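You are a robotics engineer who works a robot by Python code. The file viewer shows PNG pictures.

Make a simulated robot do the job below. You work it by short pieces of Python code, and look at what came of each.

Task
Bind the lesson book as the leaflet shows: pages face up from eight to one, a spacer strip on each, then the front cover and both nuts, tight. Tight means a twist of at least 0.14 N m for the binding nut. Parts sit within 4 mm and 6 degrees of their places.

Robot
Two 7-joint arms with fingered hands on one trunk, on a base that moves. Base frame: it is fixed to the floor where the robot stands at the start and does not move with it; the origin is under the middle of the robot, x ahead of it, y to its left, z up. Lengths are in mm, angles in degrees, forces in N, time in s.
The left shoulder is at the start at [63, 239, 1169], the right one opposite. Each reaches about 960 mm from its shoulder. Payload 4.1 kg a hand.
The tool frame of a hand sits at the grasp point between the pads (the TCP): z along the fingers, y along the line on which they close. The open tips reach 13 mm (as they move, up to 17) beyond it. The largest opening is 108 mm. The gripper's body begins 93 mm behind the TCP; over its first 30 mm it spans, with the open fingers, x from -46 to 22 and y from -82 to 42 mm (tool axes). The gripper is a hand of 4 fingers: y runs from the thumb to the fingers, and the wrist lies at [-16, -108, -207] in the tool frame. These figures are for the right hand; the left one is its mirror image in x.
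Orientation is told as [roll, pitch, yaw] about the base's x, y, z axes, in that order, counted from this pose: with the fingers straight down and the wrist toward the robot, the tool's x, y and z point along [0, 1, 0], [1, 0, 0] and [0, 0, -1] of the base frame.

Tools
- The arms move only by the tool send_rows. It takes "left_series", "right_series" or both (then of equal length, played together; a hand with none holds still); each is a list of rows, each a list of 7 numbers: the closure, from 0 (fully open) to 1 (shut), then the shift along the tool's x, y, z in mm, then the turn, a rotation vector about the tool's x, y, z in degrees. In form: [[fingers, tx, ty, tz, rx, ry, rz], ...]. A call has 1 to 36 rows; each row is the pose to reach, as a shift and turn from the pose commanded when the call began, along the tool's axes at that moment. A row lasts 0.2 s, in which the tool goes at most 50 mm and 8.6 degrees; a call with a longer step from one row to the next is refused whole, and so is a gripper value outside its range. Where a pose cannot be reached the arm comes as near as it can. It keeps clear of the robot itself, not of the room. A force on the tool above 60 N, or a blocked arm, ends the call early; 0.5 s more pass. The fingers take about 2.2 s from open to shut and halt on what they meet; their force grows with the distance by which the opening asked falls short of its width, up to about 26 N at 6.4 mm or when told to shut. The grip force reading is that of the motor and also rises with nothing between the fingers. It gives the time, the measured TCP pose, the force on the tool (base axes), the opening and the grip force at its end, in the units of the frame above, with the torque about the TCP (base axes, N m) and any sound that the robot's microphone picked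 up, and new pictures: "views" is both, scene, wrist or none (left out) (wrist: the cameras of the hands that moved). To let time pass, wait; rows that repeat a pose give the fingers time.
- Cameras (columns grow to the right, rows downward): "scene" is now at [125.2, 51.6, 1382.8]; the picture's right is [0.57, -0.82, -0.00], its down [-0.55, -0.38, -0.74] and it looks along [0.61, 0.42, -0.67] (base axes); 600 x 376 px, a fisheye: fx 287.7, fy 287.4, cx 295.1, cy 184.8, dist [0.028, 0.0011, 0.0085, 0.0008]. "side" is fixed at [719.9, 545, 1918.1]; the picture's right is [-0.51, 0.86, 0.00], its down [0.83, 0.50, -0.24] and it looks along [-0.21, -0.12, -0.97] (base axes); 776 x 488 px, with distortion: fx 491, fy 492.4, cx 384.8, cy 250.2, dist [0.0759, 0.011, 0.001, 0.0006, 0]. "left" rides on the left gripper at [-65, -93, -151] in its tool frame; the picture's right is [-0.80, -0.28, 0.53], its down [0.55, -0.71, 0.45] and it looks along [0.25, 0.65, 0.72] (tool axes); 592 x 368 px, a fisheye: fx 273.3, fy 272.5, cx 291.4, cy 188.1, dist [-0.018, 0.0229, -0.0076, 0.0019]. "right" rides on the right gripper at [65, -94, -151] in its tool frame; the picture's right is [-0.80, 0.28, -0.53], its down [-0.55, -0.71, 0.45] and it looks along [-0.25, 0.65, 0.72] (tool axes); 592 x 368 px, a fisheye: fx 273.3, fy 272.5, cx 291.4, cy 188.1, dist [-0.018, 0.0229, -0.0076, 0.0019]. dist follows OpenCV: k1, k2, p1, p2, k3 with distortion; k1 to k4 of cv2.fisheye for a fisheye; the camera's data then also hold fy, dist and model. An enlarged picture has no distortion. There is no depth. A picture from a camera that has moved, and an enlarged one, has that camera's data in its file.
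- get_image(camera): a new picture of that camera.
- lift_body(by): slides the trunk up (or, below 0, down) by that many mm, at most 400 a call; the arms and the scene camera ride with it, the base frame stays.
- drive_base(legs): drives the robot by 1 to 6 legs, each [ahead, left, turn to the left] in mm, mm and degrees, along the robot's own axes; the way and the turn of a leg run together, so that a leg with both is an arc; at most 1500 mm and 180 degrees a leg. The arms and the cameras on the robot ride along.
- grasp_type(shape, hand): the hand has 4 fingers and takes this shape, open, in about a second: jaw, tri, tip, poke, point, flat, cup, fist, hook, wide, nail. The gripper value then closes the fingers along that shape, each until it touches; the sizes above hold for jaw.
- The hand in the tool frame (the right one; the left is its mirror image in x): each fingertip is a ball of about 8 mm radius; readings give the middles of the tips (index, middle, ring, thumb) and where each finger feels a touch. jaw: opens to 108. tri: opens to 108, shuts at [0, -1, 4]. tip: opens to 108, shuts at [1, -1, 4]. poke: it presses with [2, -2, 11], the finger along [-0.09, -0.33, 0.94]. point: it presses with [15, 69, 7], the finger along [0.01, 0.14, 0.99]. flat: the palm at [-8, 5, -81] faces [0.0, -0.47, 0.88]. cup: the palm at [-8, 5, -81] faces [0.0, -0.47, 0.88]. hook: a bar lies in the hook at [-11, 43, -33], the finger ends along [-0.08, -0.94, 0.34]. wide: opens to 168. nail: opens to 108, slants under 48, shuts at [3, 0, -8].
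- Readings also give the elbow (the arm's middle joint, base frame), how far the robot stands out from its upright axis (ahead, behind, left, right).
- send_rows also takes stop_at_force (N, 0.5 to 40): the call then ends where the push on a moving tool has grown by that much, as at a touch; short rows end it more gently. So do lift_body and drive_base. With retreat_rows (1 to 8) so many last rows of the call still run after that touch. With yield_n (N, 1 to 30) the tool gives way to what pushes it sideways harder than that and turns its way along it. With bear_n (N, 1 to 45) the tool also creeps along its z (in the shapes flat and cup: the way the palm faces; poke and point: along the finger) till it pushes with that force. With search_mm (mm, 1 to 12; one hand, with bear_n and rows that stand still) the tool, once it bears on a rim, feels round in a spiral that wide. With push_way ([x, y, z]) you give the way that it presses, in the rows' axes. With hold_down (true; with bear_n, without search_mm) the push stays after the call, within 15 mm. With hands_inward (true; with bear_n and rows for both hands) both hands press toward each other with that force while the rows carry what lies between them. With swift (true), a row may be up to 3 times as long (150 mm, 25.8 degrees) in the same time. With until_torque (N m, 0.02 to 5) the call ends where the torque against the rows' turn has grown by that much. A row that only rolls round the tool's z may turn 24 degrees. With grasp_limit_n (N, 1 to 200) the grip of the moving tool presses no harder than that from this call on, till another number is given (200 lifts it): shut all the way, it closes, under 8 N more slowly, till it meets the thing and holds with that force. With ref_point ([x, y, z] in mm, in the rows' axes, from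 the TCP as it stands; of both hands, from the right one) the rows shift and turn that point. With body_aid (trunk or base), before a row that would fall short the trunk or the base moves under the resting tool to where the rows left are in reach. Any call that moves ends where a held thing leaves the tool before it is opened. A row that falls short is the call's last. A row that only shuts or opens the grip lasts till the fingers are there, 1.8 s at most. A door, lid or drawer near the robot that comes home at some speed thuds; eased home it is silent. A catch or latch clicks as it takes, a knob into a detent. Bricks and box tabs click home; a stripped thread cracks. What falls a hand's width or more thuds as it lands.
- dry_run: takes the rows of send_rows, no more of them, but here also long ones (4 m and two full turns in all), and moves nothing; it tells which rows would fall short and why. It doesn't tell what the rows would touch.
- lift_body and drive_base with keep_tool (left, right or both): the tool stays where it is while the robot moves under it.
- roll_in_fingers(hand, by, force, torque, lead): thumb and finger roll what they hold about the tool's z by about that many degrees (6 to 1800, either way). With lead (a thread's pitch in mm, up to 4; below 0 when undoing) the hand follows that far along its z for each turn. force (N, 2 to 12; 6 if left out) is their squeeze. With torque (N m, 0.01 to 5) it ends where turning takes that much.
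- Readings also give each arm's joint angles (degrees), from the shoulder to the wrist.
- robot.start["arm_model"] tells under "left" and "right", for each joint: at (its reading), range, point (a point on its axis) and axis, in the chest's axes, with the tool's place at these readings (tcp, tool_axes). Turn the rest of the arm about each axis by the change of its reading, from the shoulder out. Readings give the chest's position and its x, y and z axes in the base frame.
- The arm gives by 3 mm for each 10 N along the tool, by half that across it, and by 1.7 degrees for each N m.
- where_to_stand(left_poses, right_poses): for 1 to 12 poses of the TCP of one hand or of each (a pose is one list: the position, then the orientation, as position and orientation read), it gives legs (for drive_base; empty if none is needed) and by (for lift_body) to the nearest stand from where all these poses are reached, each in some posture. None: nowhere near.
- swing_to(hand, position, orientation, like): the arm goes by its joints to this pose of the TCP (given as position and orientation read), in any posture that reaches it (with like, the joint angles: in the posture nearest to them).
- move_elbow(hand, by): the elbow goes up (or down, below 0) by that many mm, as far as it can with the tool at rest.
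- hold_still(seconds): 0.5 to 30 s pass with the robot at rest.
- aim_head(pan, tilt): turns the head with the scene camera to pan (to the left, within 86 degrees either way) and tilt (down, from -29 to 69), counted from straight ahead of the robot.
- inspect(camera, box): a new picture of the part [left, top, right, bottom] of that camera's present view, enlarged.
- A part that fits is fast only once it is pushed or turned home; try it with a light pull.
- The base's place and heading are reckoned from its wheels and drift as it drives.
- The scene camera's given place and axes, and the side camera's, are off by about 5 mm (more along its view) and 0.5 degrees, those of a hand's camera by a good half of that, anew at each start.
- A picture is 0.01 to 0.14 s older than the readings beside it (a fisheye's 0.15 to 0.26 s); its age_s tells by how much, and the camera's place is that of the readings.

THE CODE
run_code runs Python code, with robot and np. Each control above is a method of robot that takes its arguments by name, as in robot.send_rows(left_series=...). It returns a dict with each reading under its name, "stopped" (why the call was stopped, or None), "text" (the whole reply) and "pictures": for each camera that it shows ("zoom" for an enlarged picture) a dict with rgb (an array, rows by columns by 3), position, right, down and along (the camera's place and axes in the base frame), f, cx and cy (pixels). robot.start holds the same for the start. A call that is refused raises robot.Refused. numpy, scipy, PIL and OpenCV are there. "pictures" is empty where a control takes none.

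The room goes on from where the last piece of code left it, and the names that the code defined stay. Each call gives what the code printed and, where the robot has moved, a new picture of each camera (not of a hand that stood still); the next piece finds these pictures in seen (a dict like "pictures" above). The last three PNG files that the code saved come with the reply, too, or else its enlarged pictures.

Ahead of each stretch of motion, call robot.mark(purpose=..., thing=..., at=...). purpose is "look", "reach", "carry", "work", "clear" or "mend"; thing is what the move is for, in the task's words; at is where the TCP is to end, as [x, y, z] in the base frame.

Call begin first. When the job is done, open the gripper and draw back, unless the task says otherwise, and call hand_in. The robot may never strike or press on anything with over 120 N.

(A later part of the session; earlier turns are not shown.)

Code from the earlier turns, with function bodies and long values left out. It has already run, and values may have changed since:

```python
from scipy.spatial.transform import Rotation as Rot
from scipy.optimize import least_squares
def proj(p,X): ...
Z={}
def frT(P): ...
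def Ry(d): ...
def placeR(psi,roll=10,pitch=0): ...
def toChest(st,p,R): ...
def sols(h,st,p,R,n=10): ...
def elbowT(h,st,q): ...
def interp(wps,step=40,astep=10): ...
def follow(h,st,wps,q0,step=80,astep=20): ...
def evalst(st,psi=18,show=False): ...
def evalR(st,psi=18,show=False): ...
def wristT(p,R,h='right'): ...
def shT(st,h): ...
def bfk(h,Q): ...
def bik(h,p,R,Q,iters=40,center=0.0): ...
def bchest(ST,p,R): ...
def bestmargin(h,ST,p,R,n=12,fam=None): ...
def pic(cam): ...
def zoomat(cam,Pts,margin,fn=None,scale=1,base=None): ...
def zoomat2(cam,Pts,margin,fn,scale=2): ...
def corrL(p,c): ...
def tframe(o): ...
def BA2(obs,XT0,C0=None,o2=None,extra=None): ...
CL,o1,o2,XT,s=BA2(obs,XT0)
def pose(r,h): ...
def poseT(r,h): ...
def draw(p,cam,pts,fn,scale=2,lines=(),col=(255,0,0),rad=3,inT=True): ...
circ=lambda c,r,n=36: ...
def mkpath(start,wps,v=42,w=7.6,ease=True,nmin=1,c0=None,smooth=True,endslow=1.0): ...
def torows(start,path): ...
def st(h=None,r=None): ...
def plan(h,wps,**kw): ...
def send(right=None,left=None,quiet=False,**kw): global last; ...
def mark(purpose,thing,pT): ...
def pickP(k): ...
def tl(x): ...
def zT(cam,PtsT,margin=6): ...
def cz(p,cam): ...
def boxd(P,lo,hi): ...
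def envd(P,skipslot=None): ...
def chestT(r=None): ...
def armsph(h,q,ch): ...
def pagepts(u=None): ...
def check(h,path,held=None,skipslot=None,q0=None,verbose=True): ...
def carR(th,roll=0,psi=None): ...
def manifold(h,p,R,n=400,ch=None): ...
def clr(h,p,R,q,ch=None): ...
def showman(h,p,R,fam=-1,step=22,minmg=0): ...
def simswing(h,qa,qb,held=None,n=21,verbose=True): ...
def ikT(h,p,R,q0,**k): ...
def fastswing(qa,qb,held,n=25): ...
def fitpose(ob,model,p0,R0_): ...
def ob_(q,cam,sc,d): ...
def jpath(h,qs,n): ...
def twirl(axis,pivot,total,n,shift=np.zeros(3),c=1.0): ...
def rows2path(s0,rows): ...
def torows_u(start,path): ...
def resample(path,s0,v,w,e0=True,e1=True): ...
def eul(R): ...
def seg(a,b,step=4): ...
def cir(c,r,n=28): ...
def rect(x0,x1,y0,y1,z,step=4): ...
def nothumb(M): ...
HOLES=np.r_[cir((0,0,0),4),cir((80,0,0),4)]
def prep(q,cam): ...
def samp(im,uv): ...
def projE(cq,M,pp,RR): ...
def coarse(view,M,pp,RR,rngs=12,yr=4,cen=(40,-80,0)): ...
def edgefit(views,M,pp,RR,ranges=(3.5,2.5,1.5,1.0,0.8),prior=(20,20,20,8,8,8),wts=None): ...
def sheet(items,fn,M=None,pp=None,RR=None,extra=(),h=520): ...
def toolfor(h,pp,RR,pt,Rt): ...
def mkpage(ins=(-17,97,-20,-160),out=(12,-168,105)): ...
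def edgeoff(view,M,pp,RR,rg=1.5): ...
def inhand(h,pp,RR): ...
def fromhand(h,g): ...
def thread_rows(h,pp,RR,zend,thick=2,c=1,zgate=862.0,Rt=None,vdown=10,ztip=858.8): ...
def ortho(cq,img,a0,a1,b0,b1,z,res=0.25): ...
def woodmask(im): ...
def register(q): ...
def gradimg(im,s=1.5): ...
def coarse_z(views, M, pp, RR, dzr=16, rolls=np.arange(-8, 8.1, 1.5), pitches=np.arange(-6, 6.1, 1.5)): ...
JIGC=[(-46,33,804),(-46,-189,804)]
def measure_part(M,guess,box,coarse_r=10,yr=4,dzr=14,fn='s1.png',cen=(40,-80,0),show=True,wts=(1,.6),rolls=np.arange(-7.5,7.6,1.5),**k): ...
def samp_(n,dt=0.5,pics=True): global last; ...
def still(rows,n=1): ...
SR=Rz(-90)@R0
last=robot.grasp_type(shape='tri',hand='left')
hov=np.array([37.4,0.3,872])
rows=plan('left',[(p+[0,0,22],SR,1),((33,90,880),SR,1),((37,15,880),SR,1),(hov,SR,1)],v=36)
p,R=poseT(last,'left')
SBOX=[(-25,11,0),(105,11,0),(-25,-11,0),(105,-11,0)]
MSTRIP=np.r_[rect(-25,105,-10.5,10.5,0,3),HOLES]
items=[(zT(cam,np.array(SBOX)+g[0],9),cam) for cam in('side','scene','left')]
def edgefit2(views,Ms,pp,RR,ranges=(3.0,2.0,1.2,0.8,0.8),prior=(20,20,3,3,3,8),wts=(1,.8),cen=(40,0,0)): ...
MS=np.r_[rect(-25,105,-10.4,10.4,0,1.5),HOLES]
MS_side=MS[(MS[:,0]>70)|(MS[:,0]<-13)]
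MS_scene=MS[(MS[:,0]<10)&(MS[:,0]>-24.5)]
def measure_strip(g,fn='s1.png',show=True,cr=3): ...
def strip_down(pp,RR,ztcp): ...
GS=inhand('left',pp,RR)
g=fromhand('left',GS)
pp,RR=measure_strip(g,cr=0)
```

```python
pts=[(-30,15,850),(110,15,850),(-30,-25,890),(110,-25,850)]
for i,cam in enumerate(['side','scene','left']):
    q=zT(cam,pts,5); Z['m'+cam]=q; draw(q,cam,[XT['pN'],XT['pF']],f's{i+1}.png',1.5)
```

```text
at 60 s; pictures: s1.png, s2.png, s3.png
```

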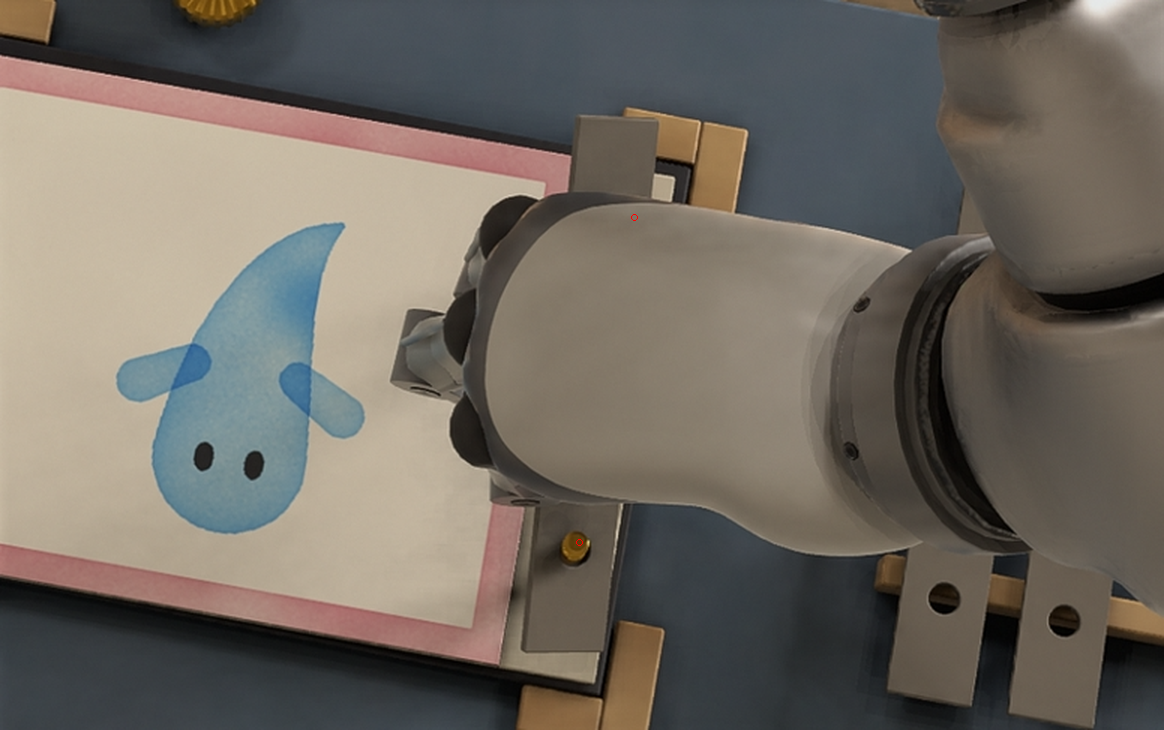

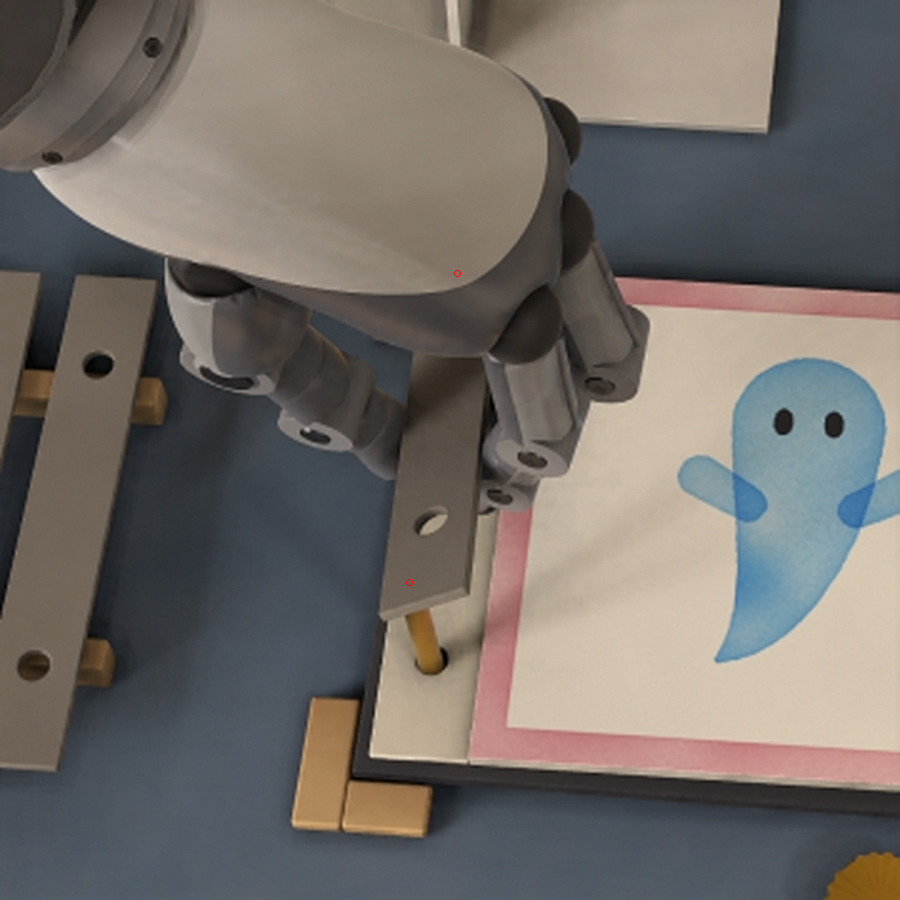

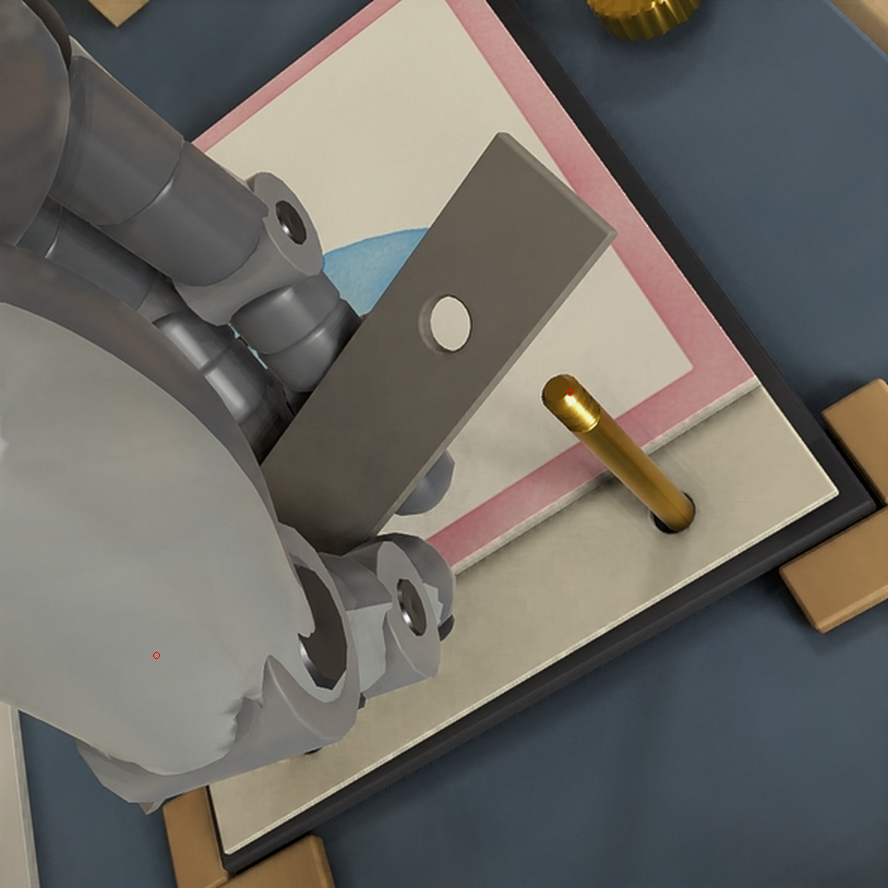

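```python
SG=dict(HN=(0,0,0),HF=(80,0,0),NL=(-25,10.4,0),NR=(-25,-10.4,0),FL=(105,10.4,0),FR=(105,-10.4,0))
ob=ob_(Z['mside'],'side',1.5,dict(HF=(575,549),NL=(658,120),NR=(578,117),FL=(603,652),FR=(525,650)))+ob_(Z['mscene'],'scene',1.5,dict(HN=(431,521),NL=(379,611),NR=(467,587)))+ob_(Z['mleft'],'left',1.5,dict(HN=(445,323),NR=(499,133),NL=(612,234)))
pp,RR,e=fitpose(ob,SG,np.array([0,-5,875.]),Ry(15)); print(pp,eul(RR),pp+80*RR[:,0],e.round(1).tolist())
```

```text
[  7.02  -6.94 878.93] [-19.94  22.94   5.48] [ 80.36   0.09 847.76] [[-0.0, 0.3], [0.8, 0.1], [0.6, 0.1], [0.2, -0.2], [-0.2, 0.3], [0.7, -0.2], [0.4, 0.1], [0.2, -0.2], [0.8, -0.0], [0.2, -0.2], [-0.2, -0.4]]
at 60 s; pictures: none, as the robot has not moved
```

```python
def about_far(pp,RR,fars,eu):
    Rt=Rot.from_euler('xyz',eu,degrees=True).as_matrix(); return toolfor('left',pp,RR,np.array(fars)-80*Rt[:,0],Rt)
GS=inhand('left',pp,RR); s=poseT(last,'left'); e0=eul(RR); f0=pp+80*RR[:,0]
e1=np.array([-6,9,0.]); f1=np.array([80,0,853.])
path=[(*about_far(pp,RR,f0+(f1-f0)*t**2,e0+(e1-e0)*t),1) for t in(.1,.28,.48,.68,.85,.96,1)]
check('left',path[-1:]); rows=torows(s,path); print(robot.dry_run(left_series=rows)['text'][:60])
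mark('mend','spacer strip',path[-1][0])
r=send(left=still(rows,1))
g=fromhand('left',GS); print(g[0],eul(g[1]))
pts=[(-30,15,850),(110,15,850),(-30,-20,875),(110,-20,850)]
items=[(zT(cam,pts,5),cam) for cam in('side','scene','left')]
for q,cam in items: Z['m'+cam]=q
sheet(items[:2],'s1.png',MS,*g,[XT['pN'],XT['pF']],h=600); sheet(items[2:],'s2.png',MS,*g,[XT['pN'],XT['pF']],h=592)
```

```text
0 [ 39.   8. 850.] [ 36.  27. -67. 105.  51. -68. -47.] err 0.0 hand 12 ('posts', 3) held 99 
every row is in reach
left fingertips at the last pose, as n
left T [ 40.2   7.7 850.9] ori [ 11.5  15.3 -98.2] open 1.0 gf 7.3 F [ 1.2 -0.6 -0.3] tq [ 0.03 -0.01  0.  ] q [ 36.  26. -66. 106.  50. -70. -48.] tips [[-9.1, 6.1, 3.7], [9.9, 5.9, 3.1], [26.8, -7.8, -61.7], [-0.9, -6.5, 3.1]] {'left_touch': [[-9.7, 14.9, -27.8], [12.7, 1.7, -0.8], None, [-0.1, -3.1, -6.3]]}
t 61.9 stopped None chest z 1373.2 {}
[  2.46  -0.34 866.55] [-5.71  9.2  -0.15]
at 62 s; pictures: scene, left, side, s1.png, s2.png
```

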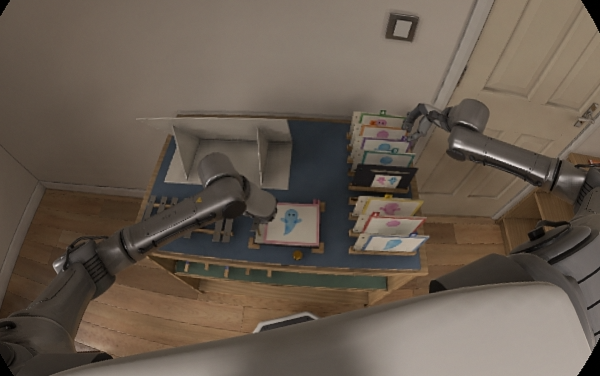

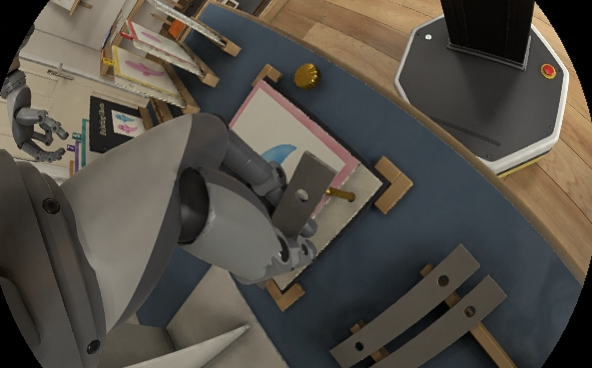

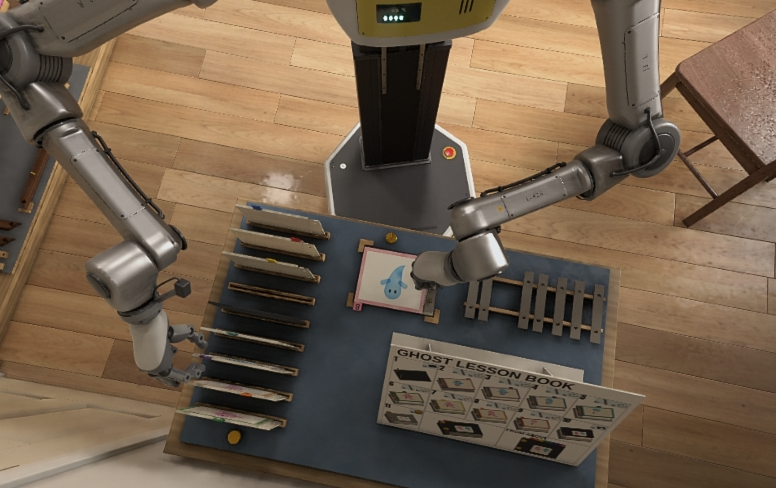

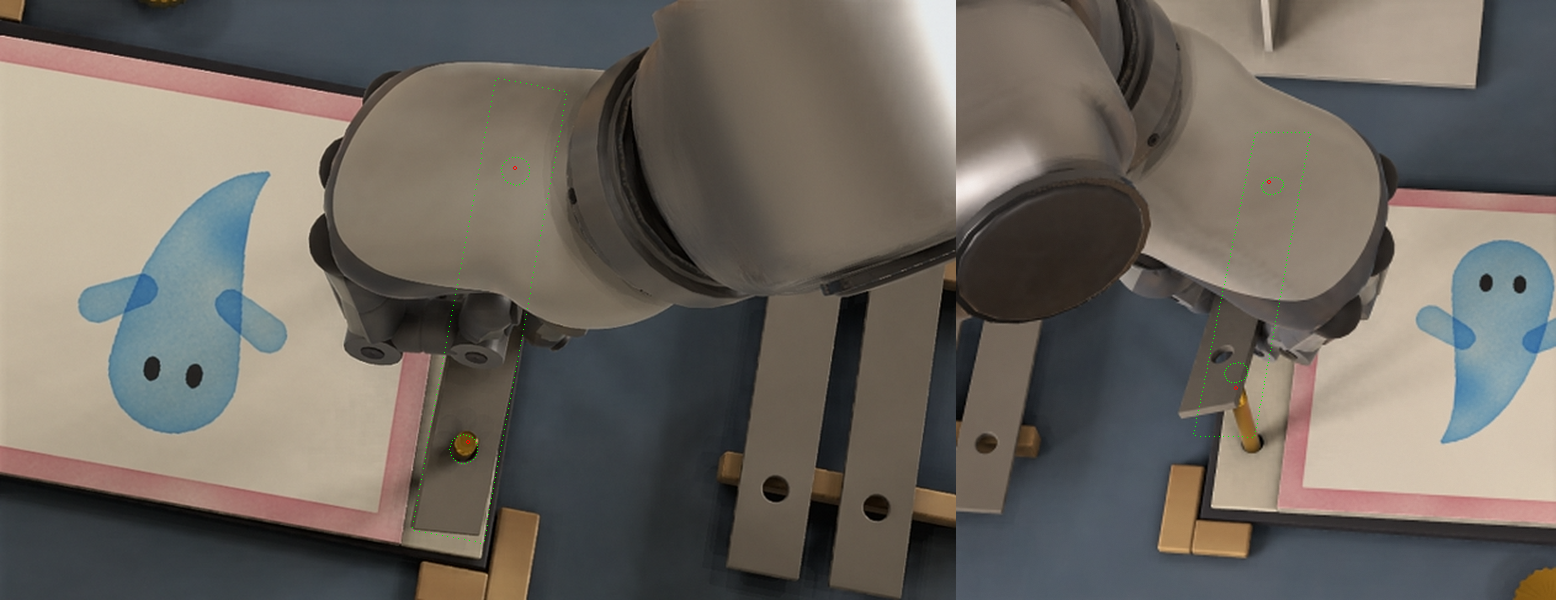

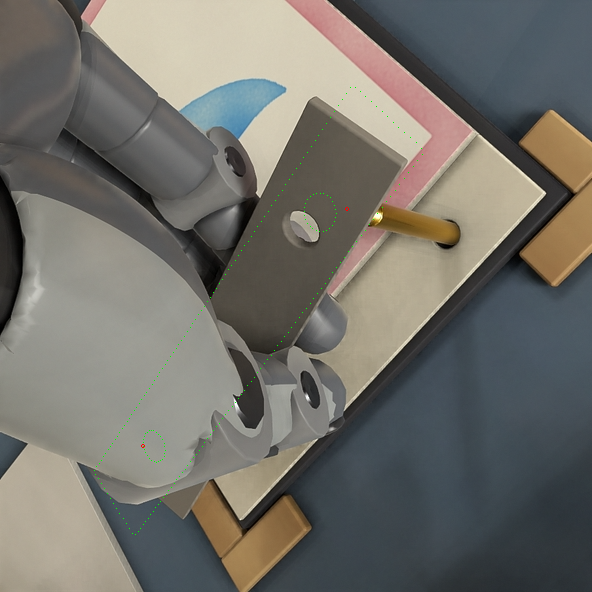

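```python
sc1=600/Z['mside']['rgb'].shape[0]; x0=int(Z['mside']['rgb'].shape[1]*sc1)
ob=ob_(Z['mside'],'side',sc1,dict(HF=(464,449),FL=(479,535),FR=(413,528)))+ob_(Z['mscene'],'scene',1,dict(HN=(1222-x0,354),NL=(1179-x0,412),NR=(1238-x0,404)))+ob_(Z['mleft'],'left',1,dict(HN=(301,229),NR=(311,97),NL=(402,159)))
pp,RR,e=fitpose(ob,SG,np.array([0,0,875.]),Ry(15)); print(pp,eul(RR),pp+80*RR[:,0],e.round(1).tolist())
p,R=poseT(last,'left'); print([tl(t) for t in last['left_fingertips']],[tl(t) for t in last['left_touch'] if t])
```

```text
[  4.98   3.06 874.94] [-20.71  20.26  -2.01] [ 79.98   0.42 847.24] [[0.5, -0.4], [0.1, 0.4], [-0.1, -0.3], [0.7, 0.2], [0.1, 0.6], [-0.5, 0.2], [-0.4, -0.3], [-0.3, 0.2], [-0.3, 1.1]]
[array([ 31.44,   4.47, 844.04]), array([ 49.61,   0.87, 848.32]), array([ 52.59,  -4.03, 916.43]), array([ 40.93,  14.79, 849.51])] [array([ 22.27, -10.98, 871.38]), array([ 51.97,   3.46, 853.65]), array([ 39.03,   9.25, 857.65])]
at 62 s; pictures: none, as the robot has not moved
```

```python
s=poseT(last,'left'); tg=np.array([39,0,851.5]); Rt=Ry(6)@SR
mark('mend','spacer strip',tg)
path=mkpath(s,[(tg,Rt,.87)],c0=.93,v=3,w=4)
r=send(left=still(torows(s,path),2))
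pts=[(-30,15,850),(110,15,850),(-30,-20,875),(110,-20,850)]
g=(np.array([0.5,0,862.]),Ry(6))
items=[(zT(cam,pts,5),cam) for cam in('side','scene','left')]
for q,cam in items: Z['m'+cam]=q
sheet(items[:2],'s1.png',MS,*g,[XT['pN'],XT['pF']],h=600); sheet(items[2:],'s2.png',MS,*g,[XT['pN'],XT['pF']],h=592)
```

```text
left T [ 37.7   0.6 852.1] ori [ -5.7  -0.2 -89.8] open 14.2 gf 0.0 F [-0.6  0.7  0.8] tq [ 0.01 -0.01 -0.02] q [ 37.  24. -57.  94.  75. -71. -49.] tips [[-8.8, 14.0, 3.9], [8.7, 15.4, 4.4], [27.6, -8.1, -60.0], [0.2, -15.1, 3.0]] {}
t 64.0 stopped None chest z 1373.2 {}
at 64 s; pictures: scene, left, side, s1.png, s2.png
```

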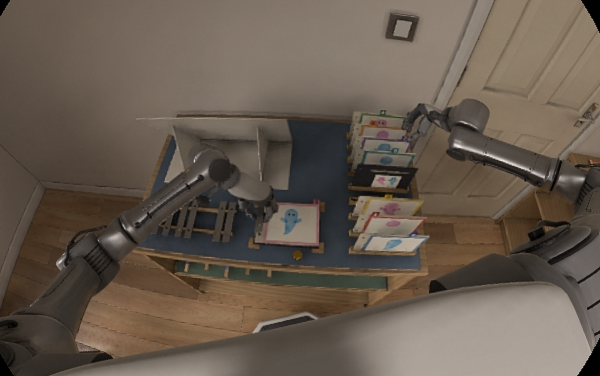

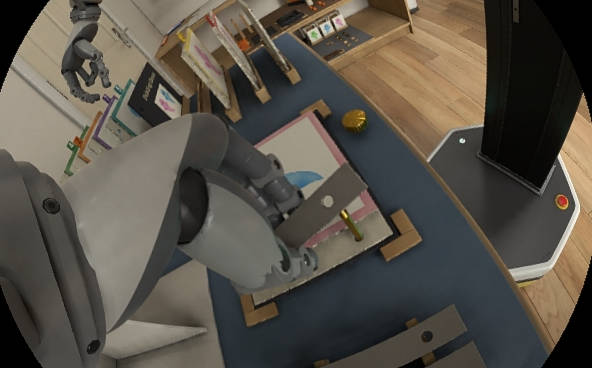

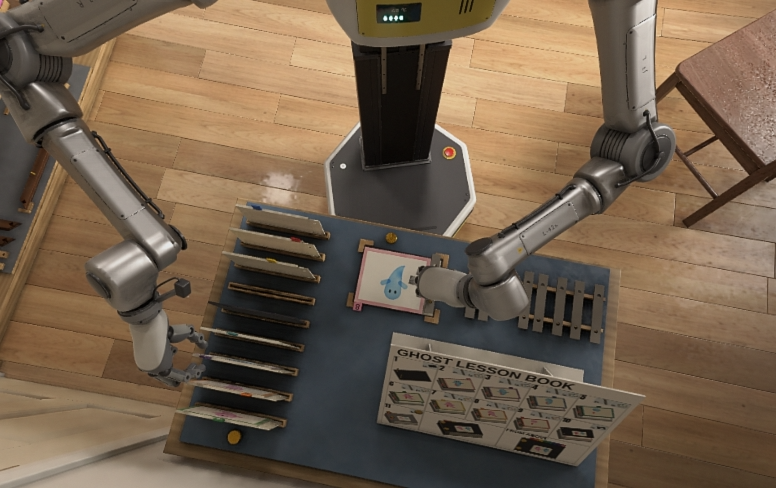

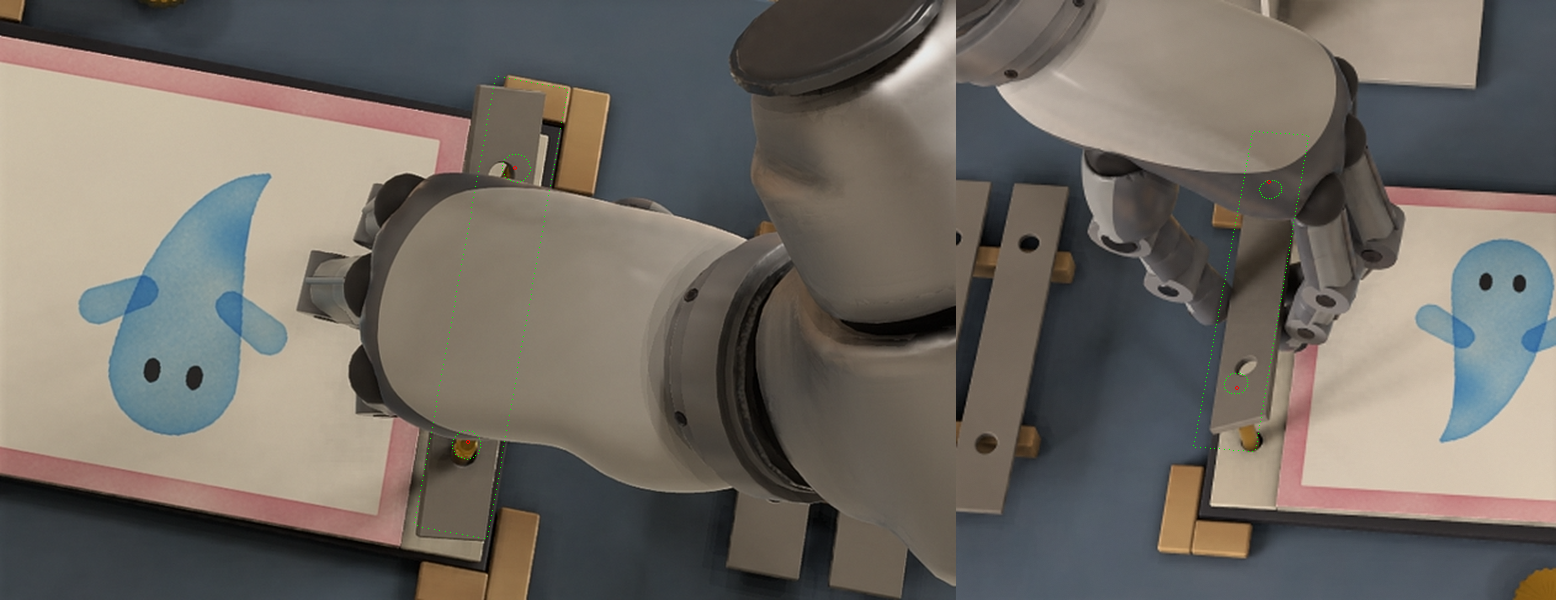

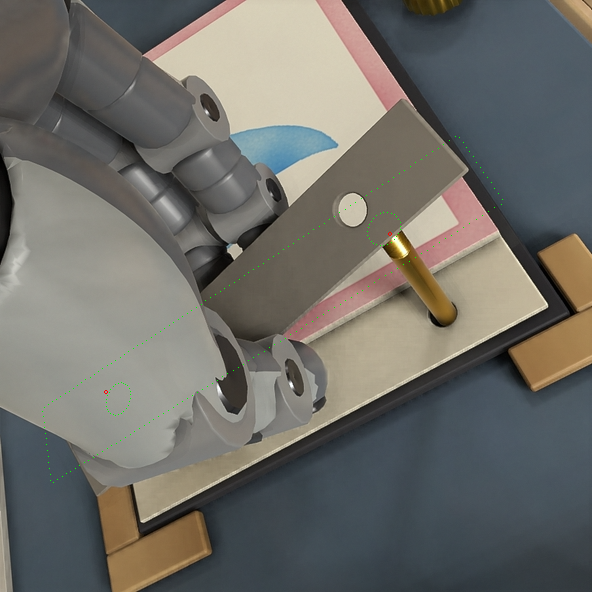

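```python
ob=ob_(Z['mside'],'side',sc1,dict(HF=(463,451),FL=(484,538),FR=(419,535),NL=(545,94),NR=(481,87)))+ob_(Z['mscene'],'scene',1,dict(HN=(1246-x0,366),NL=(1211-x0,427),NR=(1267-x0,417)))+ob_(Z['mleft'],'left',1,dict(HN=(350,208),NR=(402,99),NL=(466,168)))
pp,RR,e=fitpose(ob,SG,np.array([0,0,875.]),Ry(15)); print(pp,eul(RR),pp+80*RR[:,0],np.abs(e).max())
p,R=poseT(last,'left'); print([tl(t) for t in last['left_fingertips']])
```

```text
[  4.69  -4.16 868.16] [-20.39  18.46   3.3 ] [ 80.45   0.2  842.84] 0.9392104185147448
[array([ 28.57, -13.41, 849.14]), array([ 45.94, -14.76, 846.91]), array([ 71.07,   9.04, 909.03]), array([ 37.52,  15.72, 849.04])]
at 64 s; pictures: none, as the robot has not moved
```

```python
s=poseT(last,'left'); p,R=s
mark('mend','spacer strip',p+[21,1.3,-2])
path=[(p+d,R,.87) for d in np.array([(4,0,-1.5),(10,0,-3.7),(16,.3,-5.7),(21,.8,-7),(21,1.3,-4.5),(21,1.3,-2)])]
r=send(left=still(torows(s,path),2))
items=[(zT(cam,pts,5),cam) for cam in('side','scene','left')]
for q,cam in items: Z['m'+cam]=q
sheet(items[:2],'s1.png',MS,*g,[XT['pN'],XT['pF']],h=600); sheet(items[2:],'s2.png',MS,*g,[XT['pN'],XT['pF']],h=592)
```

```text
left T [ 58.2   1.8 848.6] ori [ -5.7  -0.1 -89.8] open 14.0 gf 0.0 F [-0.8 -0.6 -1.5] tq [0.03 0.01 0.  ] q [ 39.  23. -56.  89.  77. -71. -51.] tips [[-8.8, 14.0, 3.9], [8.7, 15.4, 4.4], [27.6, -8.1, -60.0], [-0.4, -16.1, 2.8]] {'left_touch': [None, [11.0, 12.6, -1.9], None, None]}
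t 65.7 stopped None chest z 1373.2 {}
at 66 s; pictures: scene, left, side, s1.png, s2.png
```

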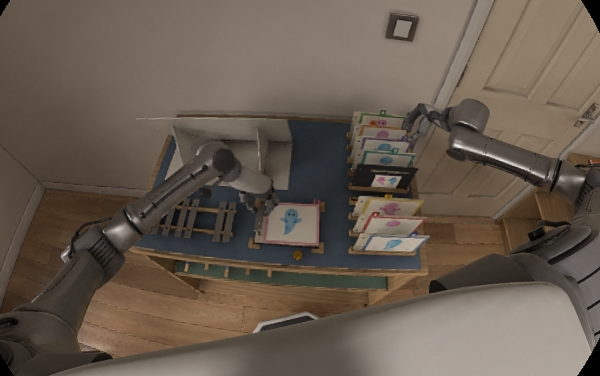

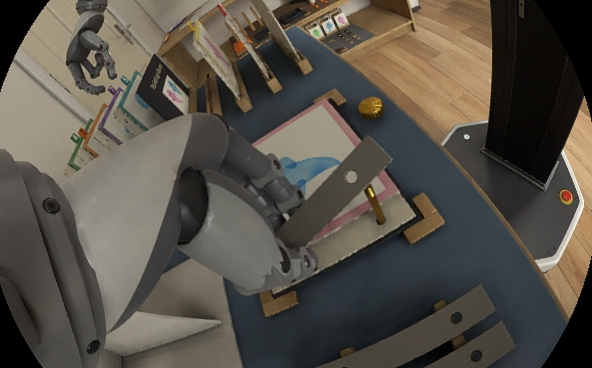

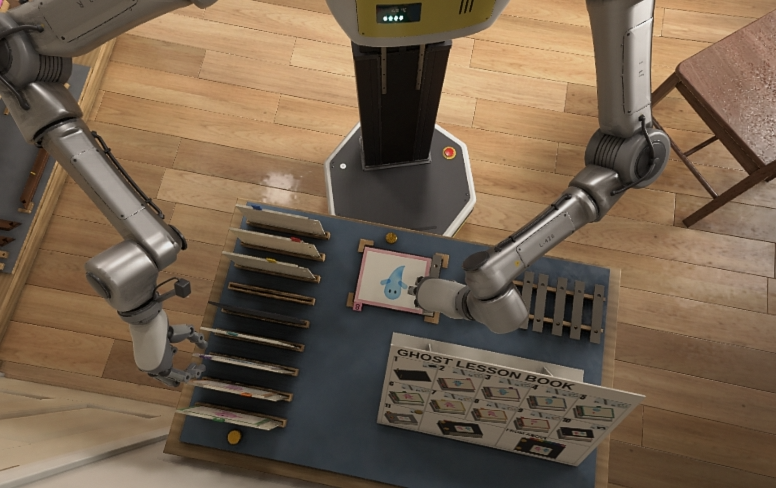

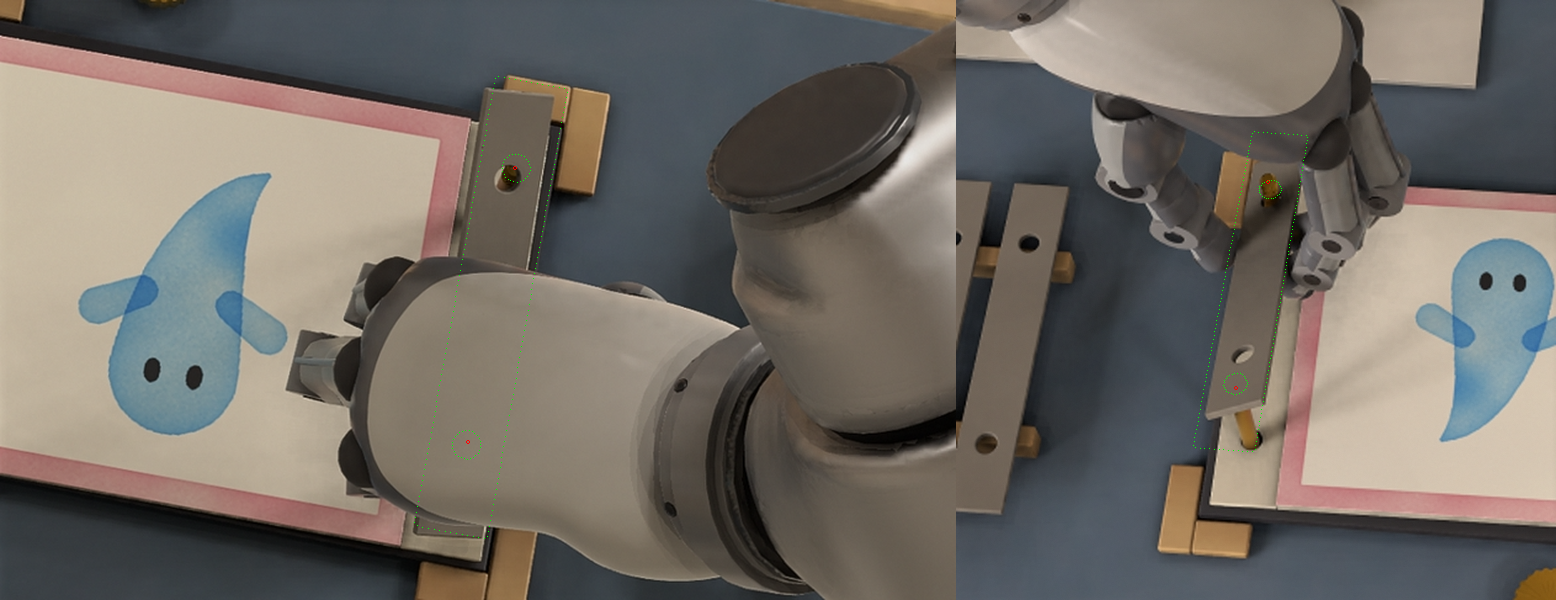

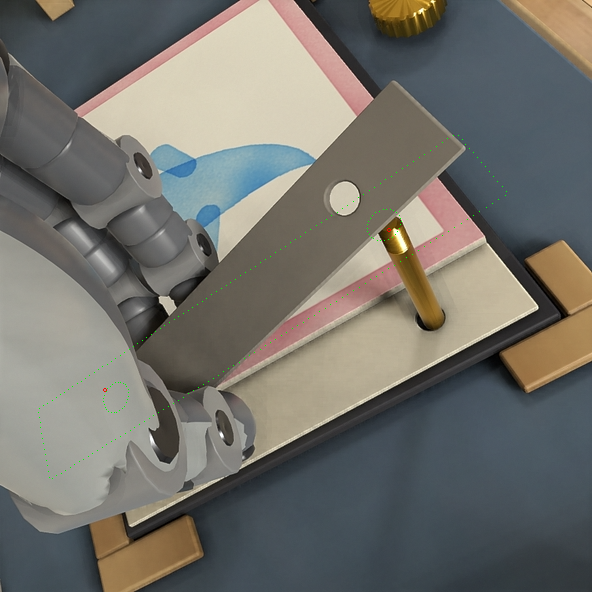

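```python
ob=ob_(Z['mside'],'side',sc1,dict(HN=(508,178),NL=(553,96),NR=(486,90)))+ob_(Z['mscene'],'scene',1,dict(HN=(1242-x0,354),NL=(1206-x0,413),NR=(1264-x0,401),HF=(1269-x0,200)))+ob_(Z['mleft'],'left',1,dict(HN=(342,198),NR=(393,81),NL=(461,147)))
pp,RR,e=fitpose(ob,SG,np.array([0,0,875.]),Ry(15)); print(pp,eul(RR),pp+80*RR[:,0],np.abs(e).max())
s=poseT(last,'left'); p,R=s
Rt=Ry(18)@SR; tg=np.array([50,0.5,838])
path=[(p+[0,.3,-4],R,.87),(p+[-1,.3,-9],Ry(9)@SR,.87),(p+[-3,0,-12],Ry(12)@SR,.85),(p+[-6,-.7,-12],Ry(15)@SR,.76),(tg,Rt,.72)]
check('left',path[-1:])
mark('mend','spacer strip',tg)
r=send(left=still(torows(s,path),2))
g=(np.array([7,0,859.]),Ry(24))
items=[(zT(cam,pts,5),cam) for cam in('side','scene','left')]
for q,cam in items: Z['m'+cam]=q
sheet(items[:2],'s1.png',MS,*g,[XT['pN'],XT['pF']],h=600); sheet(items[2:],'s2.png',MS,*g,[XT['pN'],XT['pF']],h=592)
```

```text
[  6.31  -2.99 874.12] [-17.97  21.85   3.35] [ 80.44   1.35 844.35] 1.075455457456085
0 [ 50.   0. 838.] [ 43.  19. -57.  76.  86. -77. -53.] err 0.0 hand -20 ('strut', 22) held 99 
left T [ 51.6   1.  839.5] ori [-18.1  -0.4 -90. ] open 28.6 gf 0.0 F [ 1.  -1.   0.1] tq [ 0.    0.01 -0.01] q [ 42.  18. -56.  77.  85. -78. -53.] tips [[-8.7, 22.9, 4.0], [9.0, 21.9, 4.2], [27.6, -8.1, -60.0], [0.7, -23.8, 2.4]] {}
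t 67.3 stopped None chest z 1373.2 {}
at 67 s; pictures: scene, left, side, s1.png, s2.png
```

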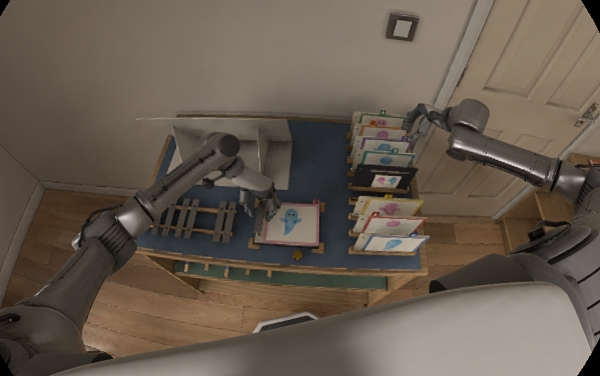

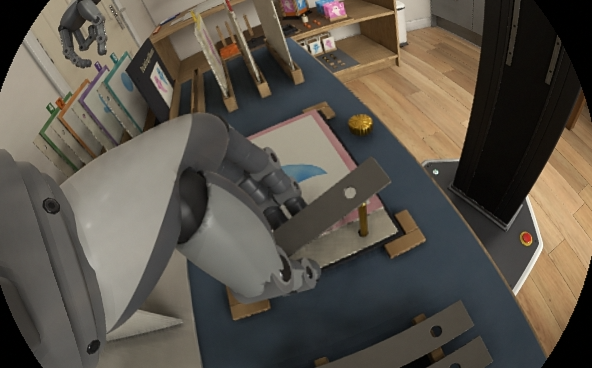

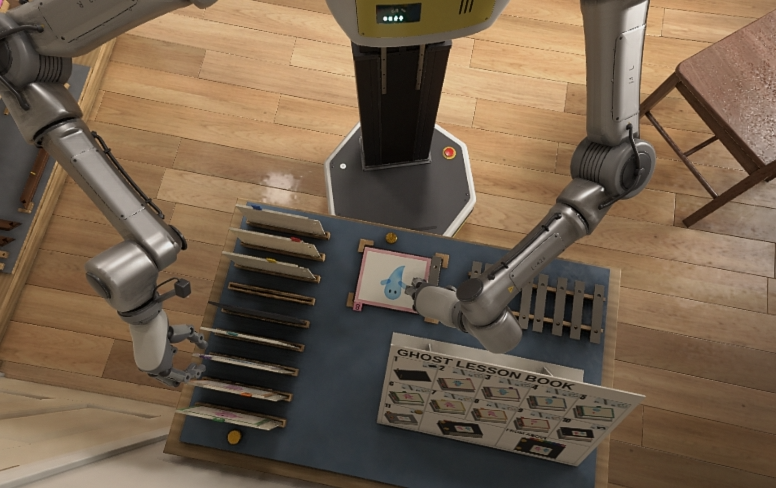

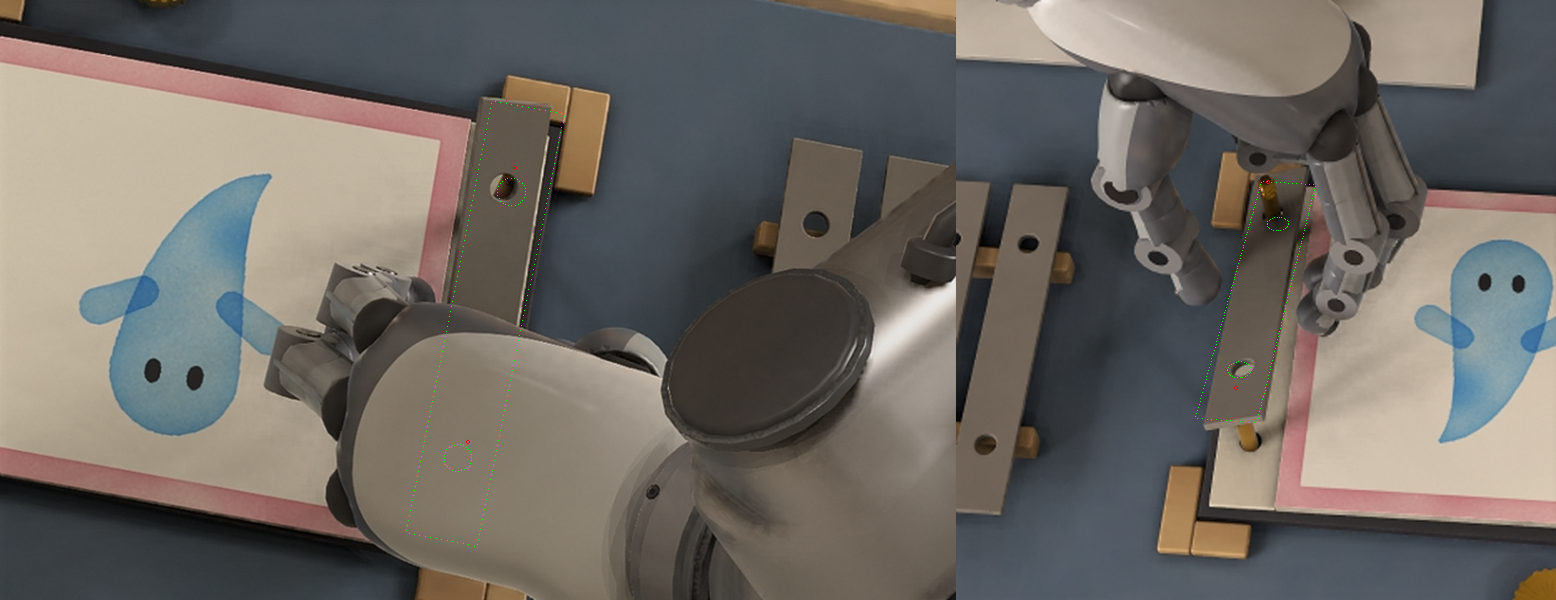

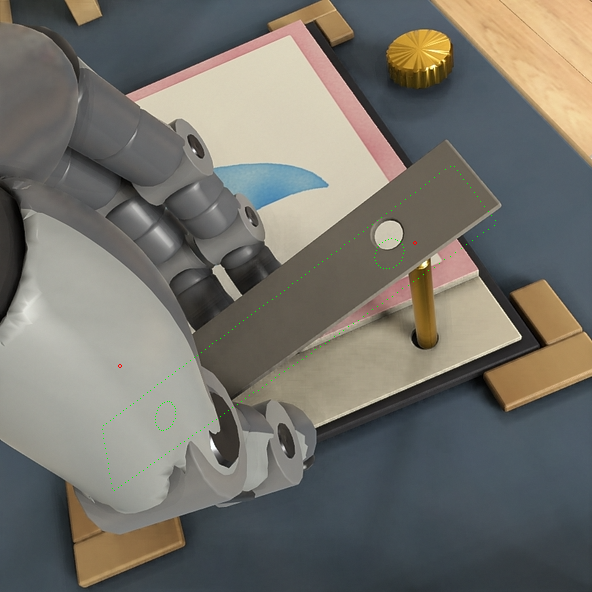

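```python
ob=ob_(Z['mside'],'side',sc1,dict(HN=(504,186),NL=(551,107),NR=(482,99)))+ob_(Z['mscene'],'scene',1,dict(HN=(1242-x0,367),NL=(1204-x0,424),NR=(1266-x0,418),HF=(1273-x0,216)))+ob_(Z['mleft'],'left',1,dict(HN=(387,235),NR=(448,141),NL=(500,204)))
pp,RR,e=fitpose(ob,SG,np.array([0,0,875.]),Ry(15)); print(pp,eul(RR),pp+80*RR[:,0],np.abs(e).max())
_envd=envd
def envd(P,skipslot=None):
    D=_envd(P,skipslot); D['strut']=np.minimum(boxd(P,(160,12,801),(300,22,1010)),boxd(P,(160,263,801),(300,273,1010))); return D
p,R=poseT(last,'left'); print([tl(t) for t in last['left_fingertips']]); print(clr('left',p,R,last['left_joint angles']))
print('strip in tool',R.T@(pp+RR@[42,0,-1.5]-p),np.degrees(Rot.from_matrix(RR@SR@R.T).as_rotvec()))
```

```text
[  6.28  -2.35 862.58] [-10.22  22.23   2.68] [ 80.25   1.11 832.31] 1.1055348898074062
[array([ 42.07, -21.9 , 838.56]), array([ 58.83, -20.95, 832.86]), array([ 96.47,   9.42, 887.9 ]), array([ 51.52,  24.78, 836.84])]
({'rack': (23, 1), 'leaf': (28, 21), 'table': (14, 1), 'wall': 311}, array([-175.,  247., 1115.]))
strip in tool [-8.48  1.87 -3.34] [-9.29  3.92  6.2 ]
at 67 s; pictures: none, as the robot has not moved
```

```python
s=poseT(last,'left')
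Rt=Rot.from_euler('xyz',[-8,21,2],degrees=True).as_matrix()@SR
tg=pp+RR@[38,0,-1.5]-Rt@[0,0,4.3]
path=mkpath(s,[(tg,Rt,.74)],c0=.72,v=4,w=4); print(clr('left',tg,Rt,check('left',path,verbose=False)))
mark('mend','spacer strip',tg)
rows=torows(s,path); rows+= [[1]+rows[-1][1:]]
r=send(left=still(rows,1),grasp_limit_n=10)
items=[(zT(cam,pts,5),cam) for cam in('side','scene','left')]
for q,cam in items: Z['m'+cam]=q
sheet(items[:2],'s1.png',MS,pp,RR,[XT['pN'],XT['pF']],h=600); sheet(items[2:],'s2.png',MS,pp,RR,[XT['pN'],XT['pF']],h=592)
```

```text
({'rack': (34, 1), 'leaf': (41, 21), 'table': (25, 1), 'wall': 320}, array([-184.,  265., 1118.]))
left T [ 40.3  -0.7 850.5] ori [-21.3  -7.1 -85.2] open 16.9 gf 9.6 F [ 0.  -0.5 -0.8] tq [-0.01  0.03  0.01] q [ 40.  20. -52.  78.  91. -78. -53.] tips [[-9.4, 16.0, 4.1], [9.7, 15.0, 4.0], [26.6, -7.3, -62.1], [-0.2, -16.3, 3.1]] {'left_touch': [[-9.0, 10.6, 1.6], [10.2, 11.9, 1.8], None, [0.2, -9.9, 4.2]]}
t 69.8 stopped None chest z 1373.2 {}
at 70 s; pictures: scene, left, side, s1.png, s2.png
```

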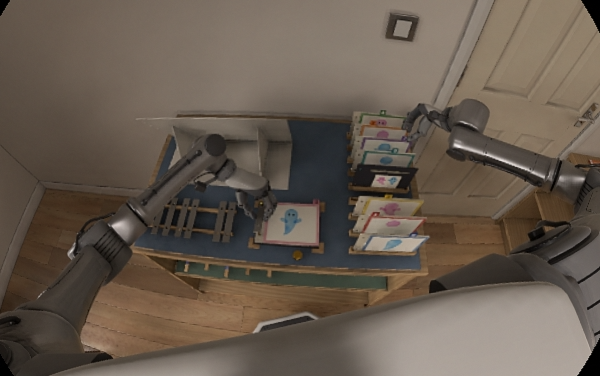

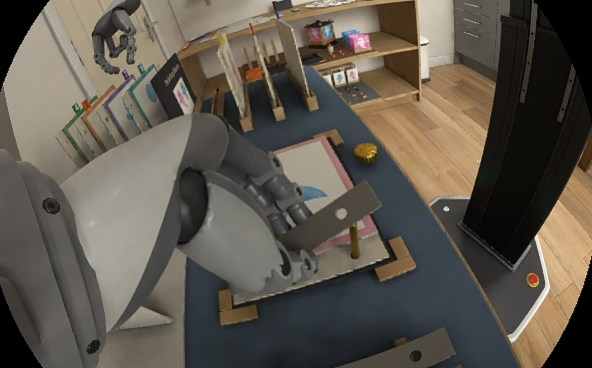

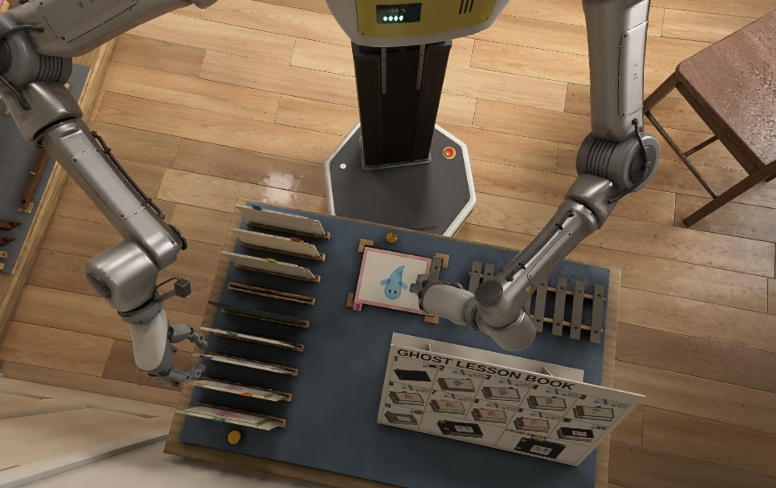

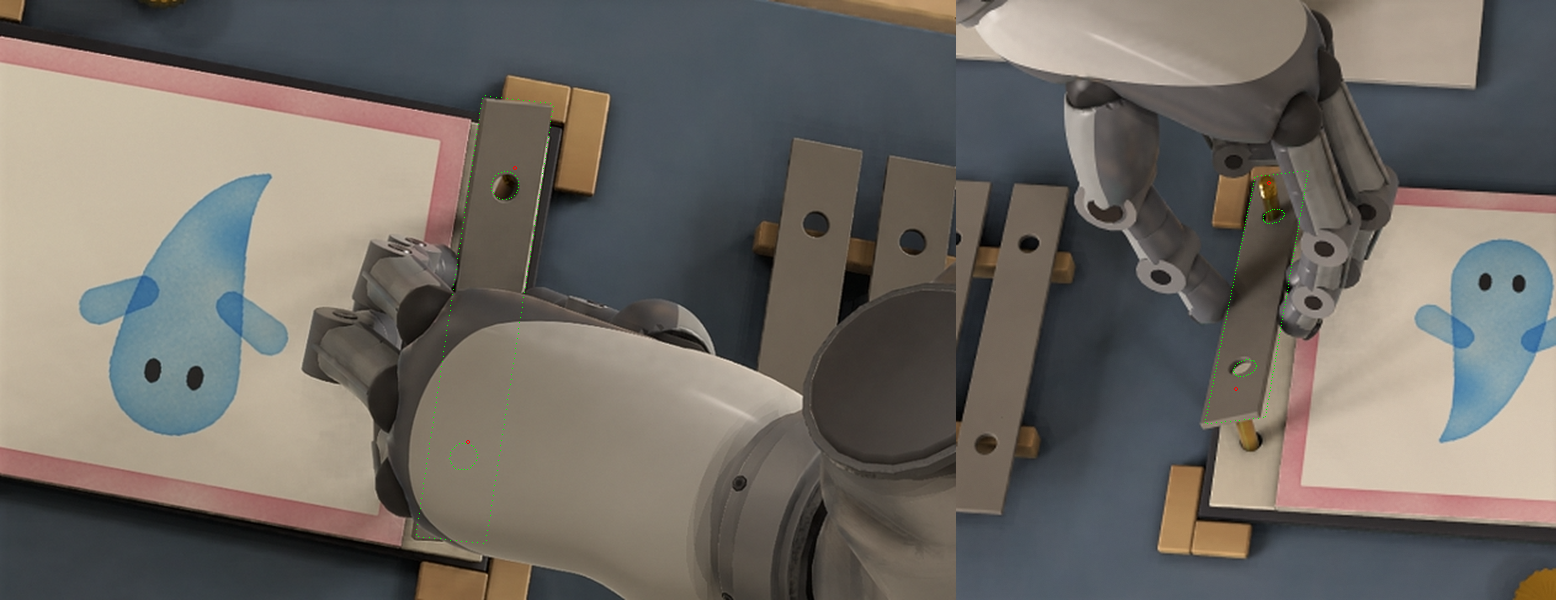

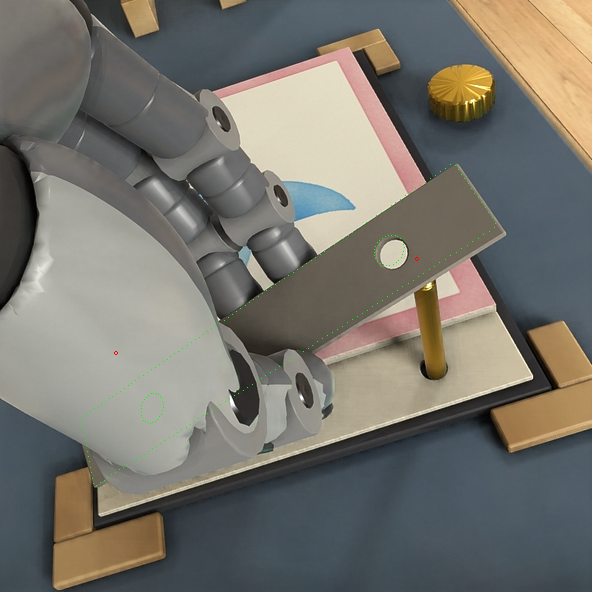

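```python
Rs0=Rot.from_euler('xyz',[-15,22.2,2.3],degrees=True).as_matrix(); f0=np.array([80.2,.6,832.5]); ps0=f0-80*Rs0[:,0]
GS=inhand('left',ps0,Rs0); s=poseT(last,'left'); e0=eul(Rs0); e1=np.array([-3,6.5,0.])
path=[]
for t in(.1,.25,.42,.6,.78,.92,1):
    e=e0+(e1-e0)*np.array([min(1,t*1.4),t,t]); zn=ps0[2]+(864.5-ps0[2])*min(1,t*2)
    path.append((*about_far(ps0,Rs0,[80.1,.4*(1-t),zn-80*np.sin(np.radians(e[1]))],e),1))
r=send(left=still(torows(s,path),2))
g=fromhand('left',GS); print(g[0],eul(g[1]))
MS_side=MS[(MS[:,0]>74)|(MS[:,0]<-10)]
pp,RR=measure_strip(g,cr=2)
q=zT('left',[(0,0,866),(30,0,866),(-25,0,866),(0,0,845)],10); sheet([(q,'left')],'s2.png',MS,pp,RR,[XT['pN']],h=592)
```

```text
left T [ 39.7  -0.5 858.9] ori [ -9.6   3.4 -90.4] open 0.3 gf 1.2 F [1.5 0.  0.5] tq [-0.02  0.03  0.01] q [ 40.  23. -58.  92.  76. -74. -45.] tips [[-10.2, 9.4, 5.0], [10.1, 6.4, 4.5], [27.5, -6.8, -59.8], [-1.4, -9.4, 2.9]] {}
t 71.5 stopped stopped in row 7 (left hand): the held thing left the tool; the commanded pose is now the measured one chest z 1372.6 {}
[  3.82  -0.89 863.98] [-3.96 10.58  0.62]
strip [  6.97  -2.25 864.9 ] [-4.06 10.26  1.73] far hole [ 85.66   0.13 850.64] (0.11, 0.34) reg [[0.93, 0.61], [1.4, 0.49]]
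at 72 s; pictures: scene, left, side, s1.png, s2.png
```

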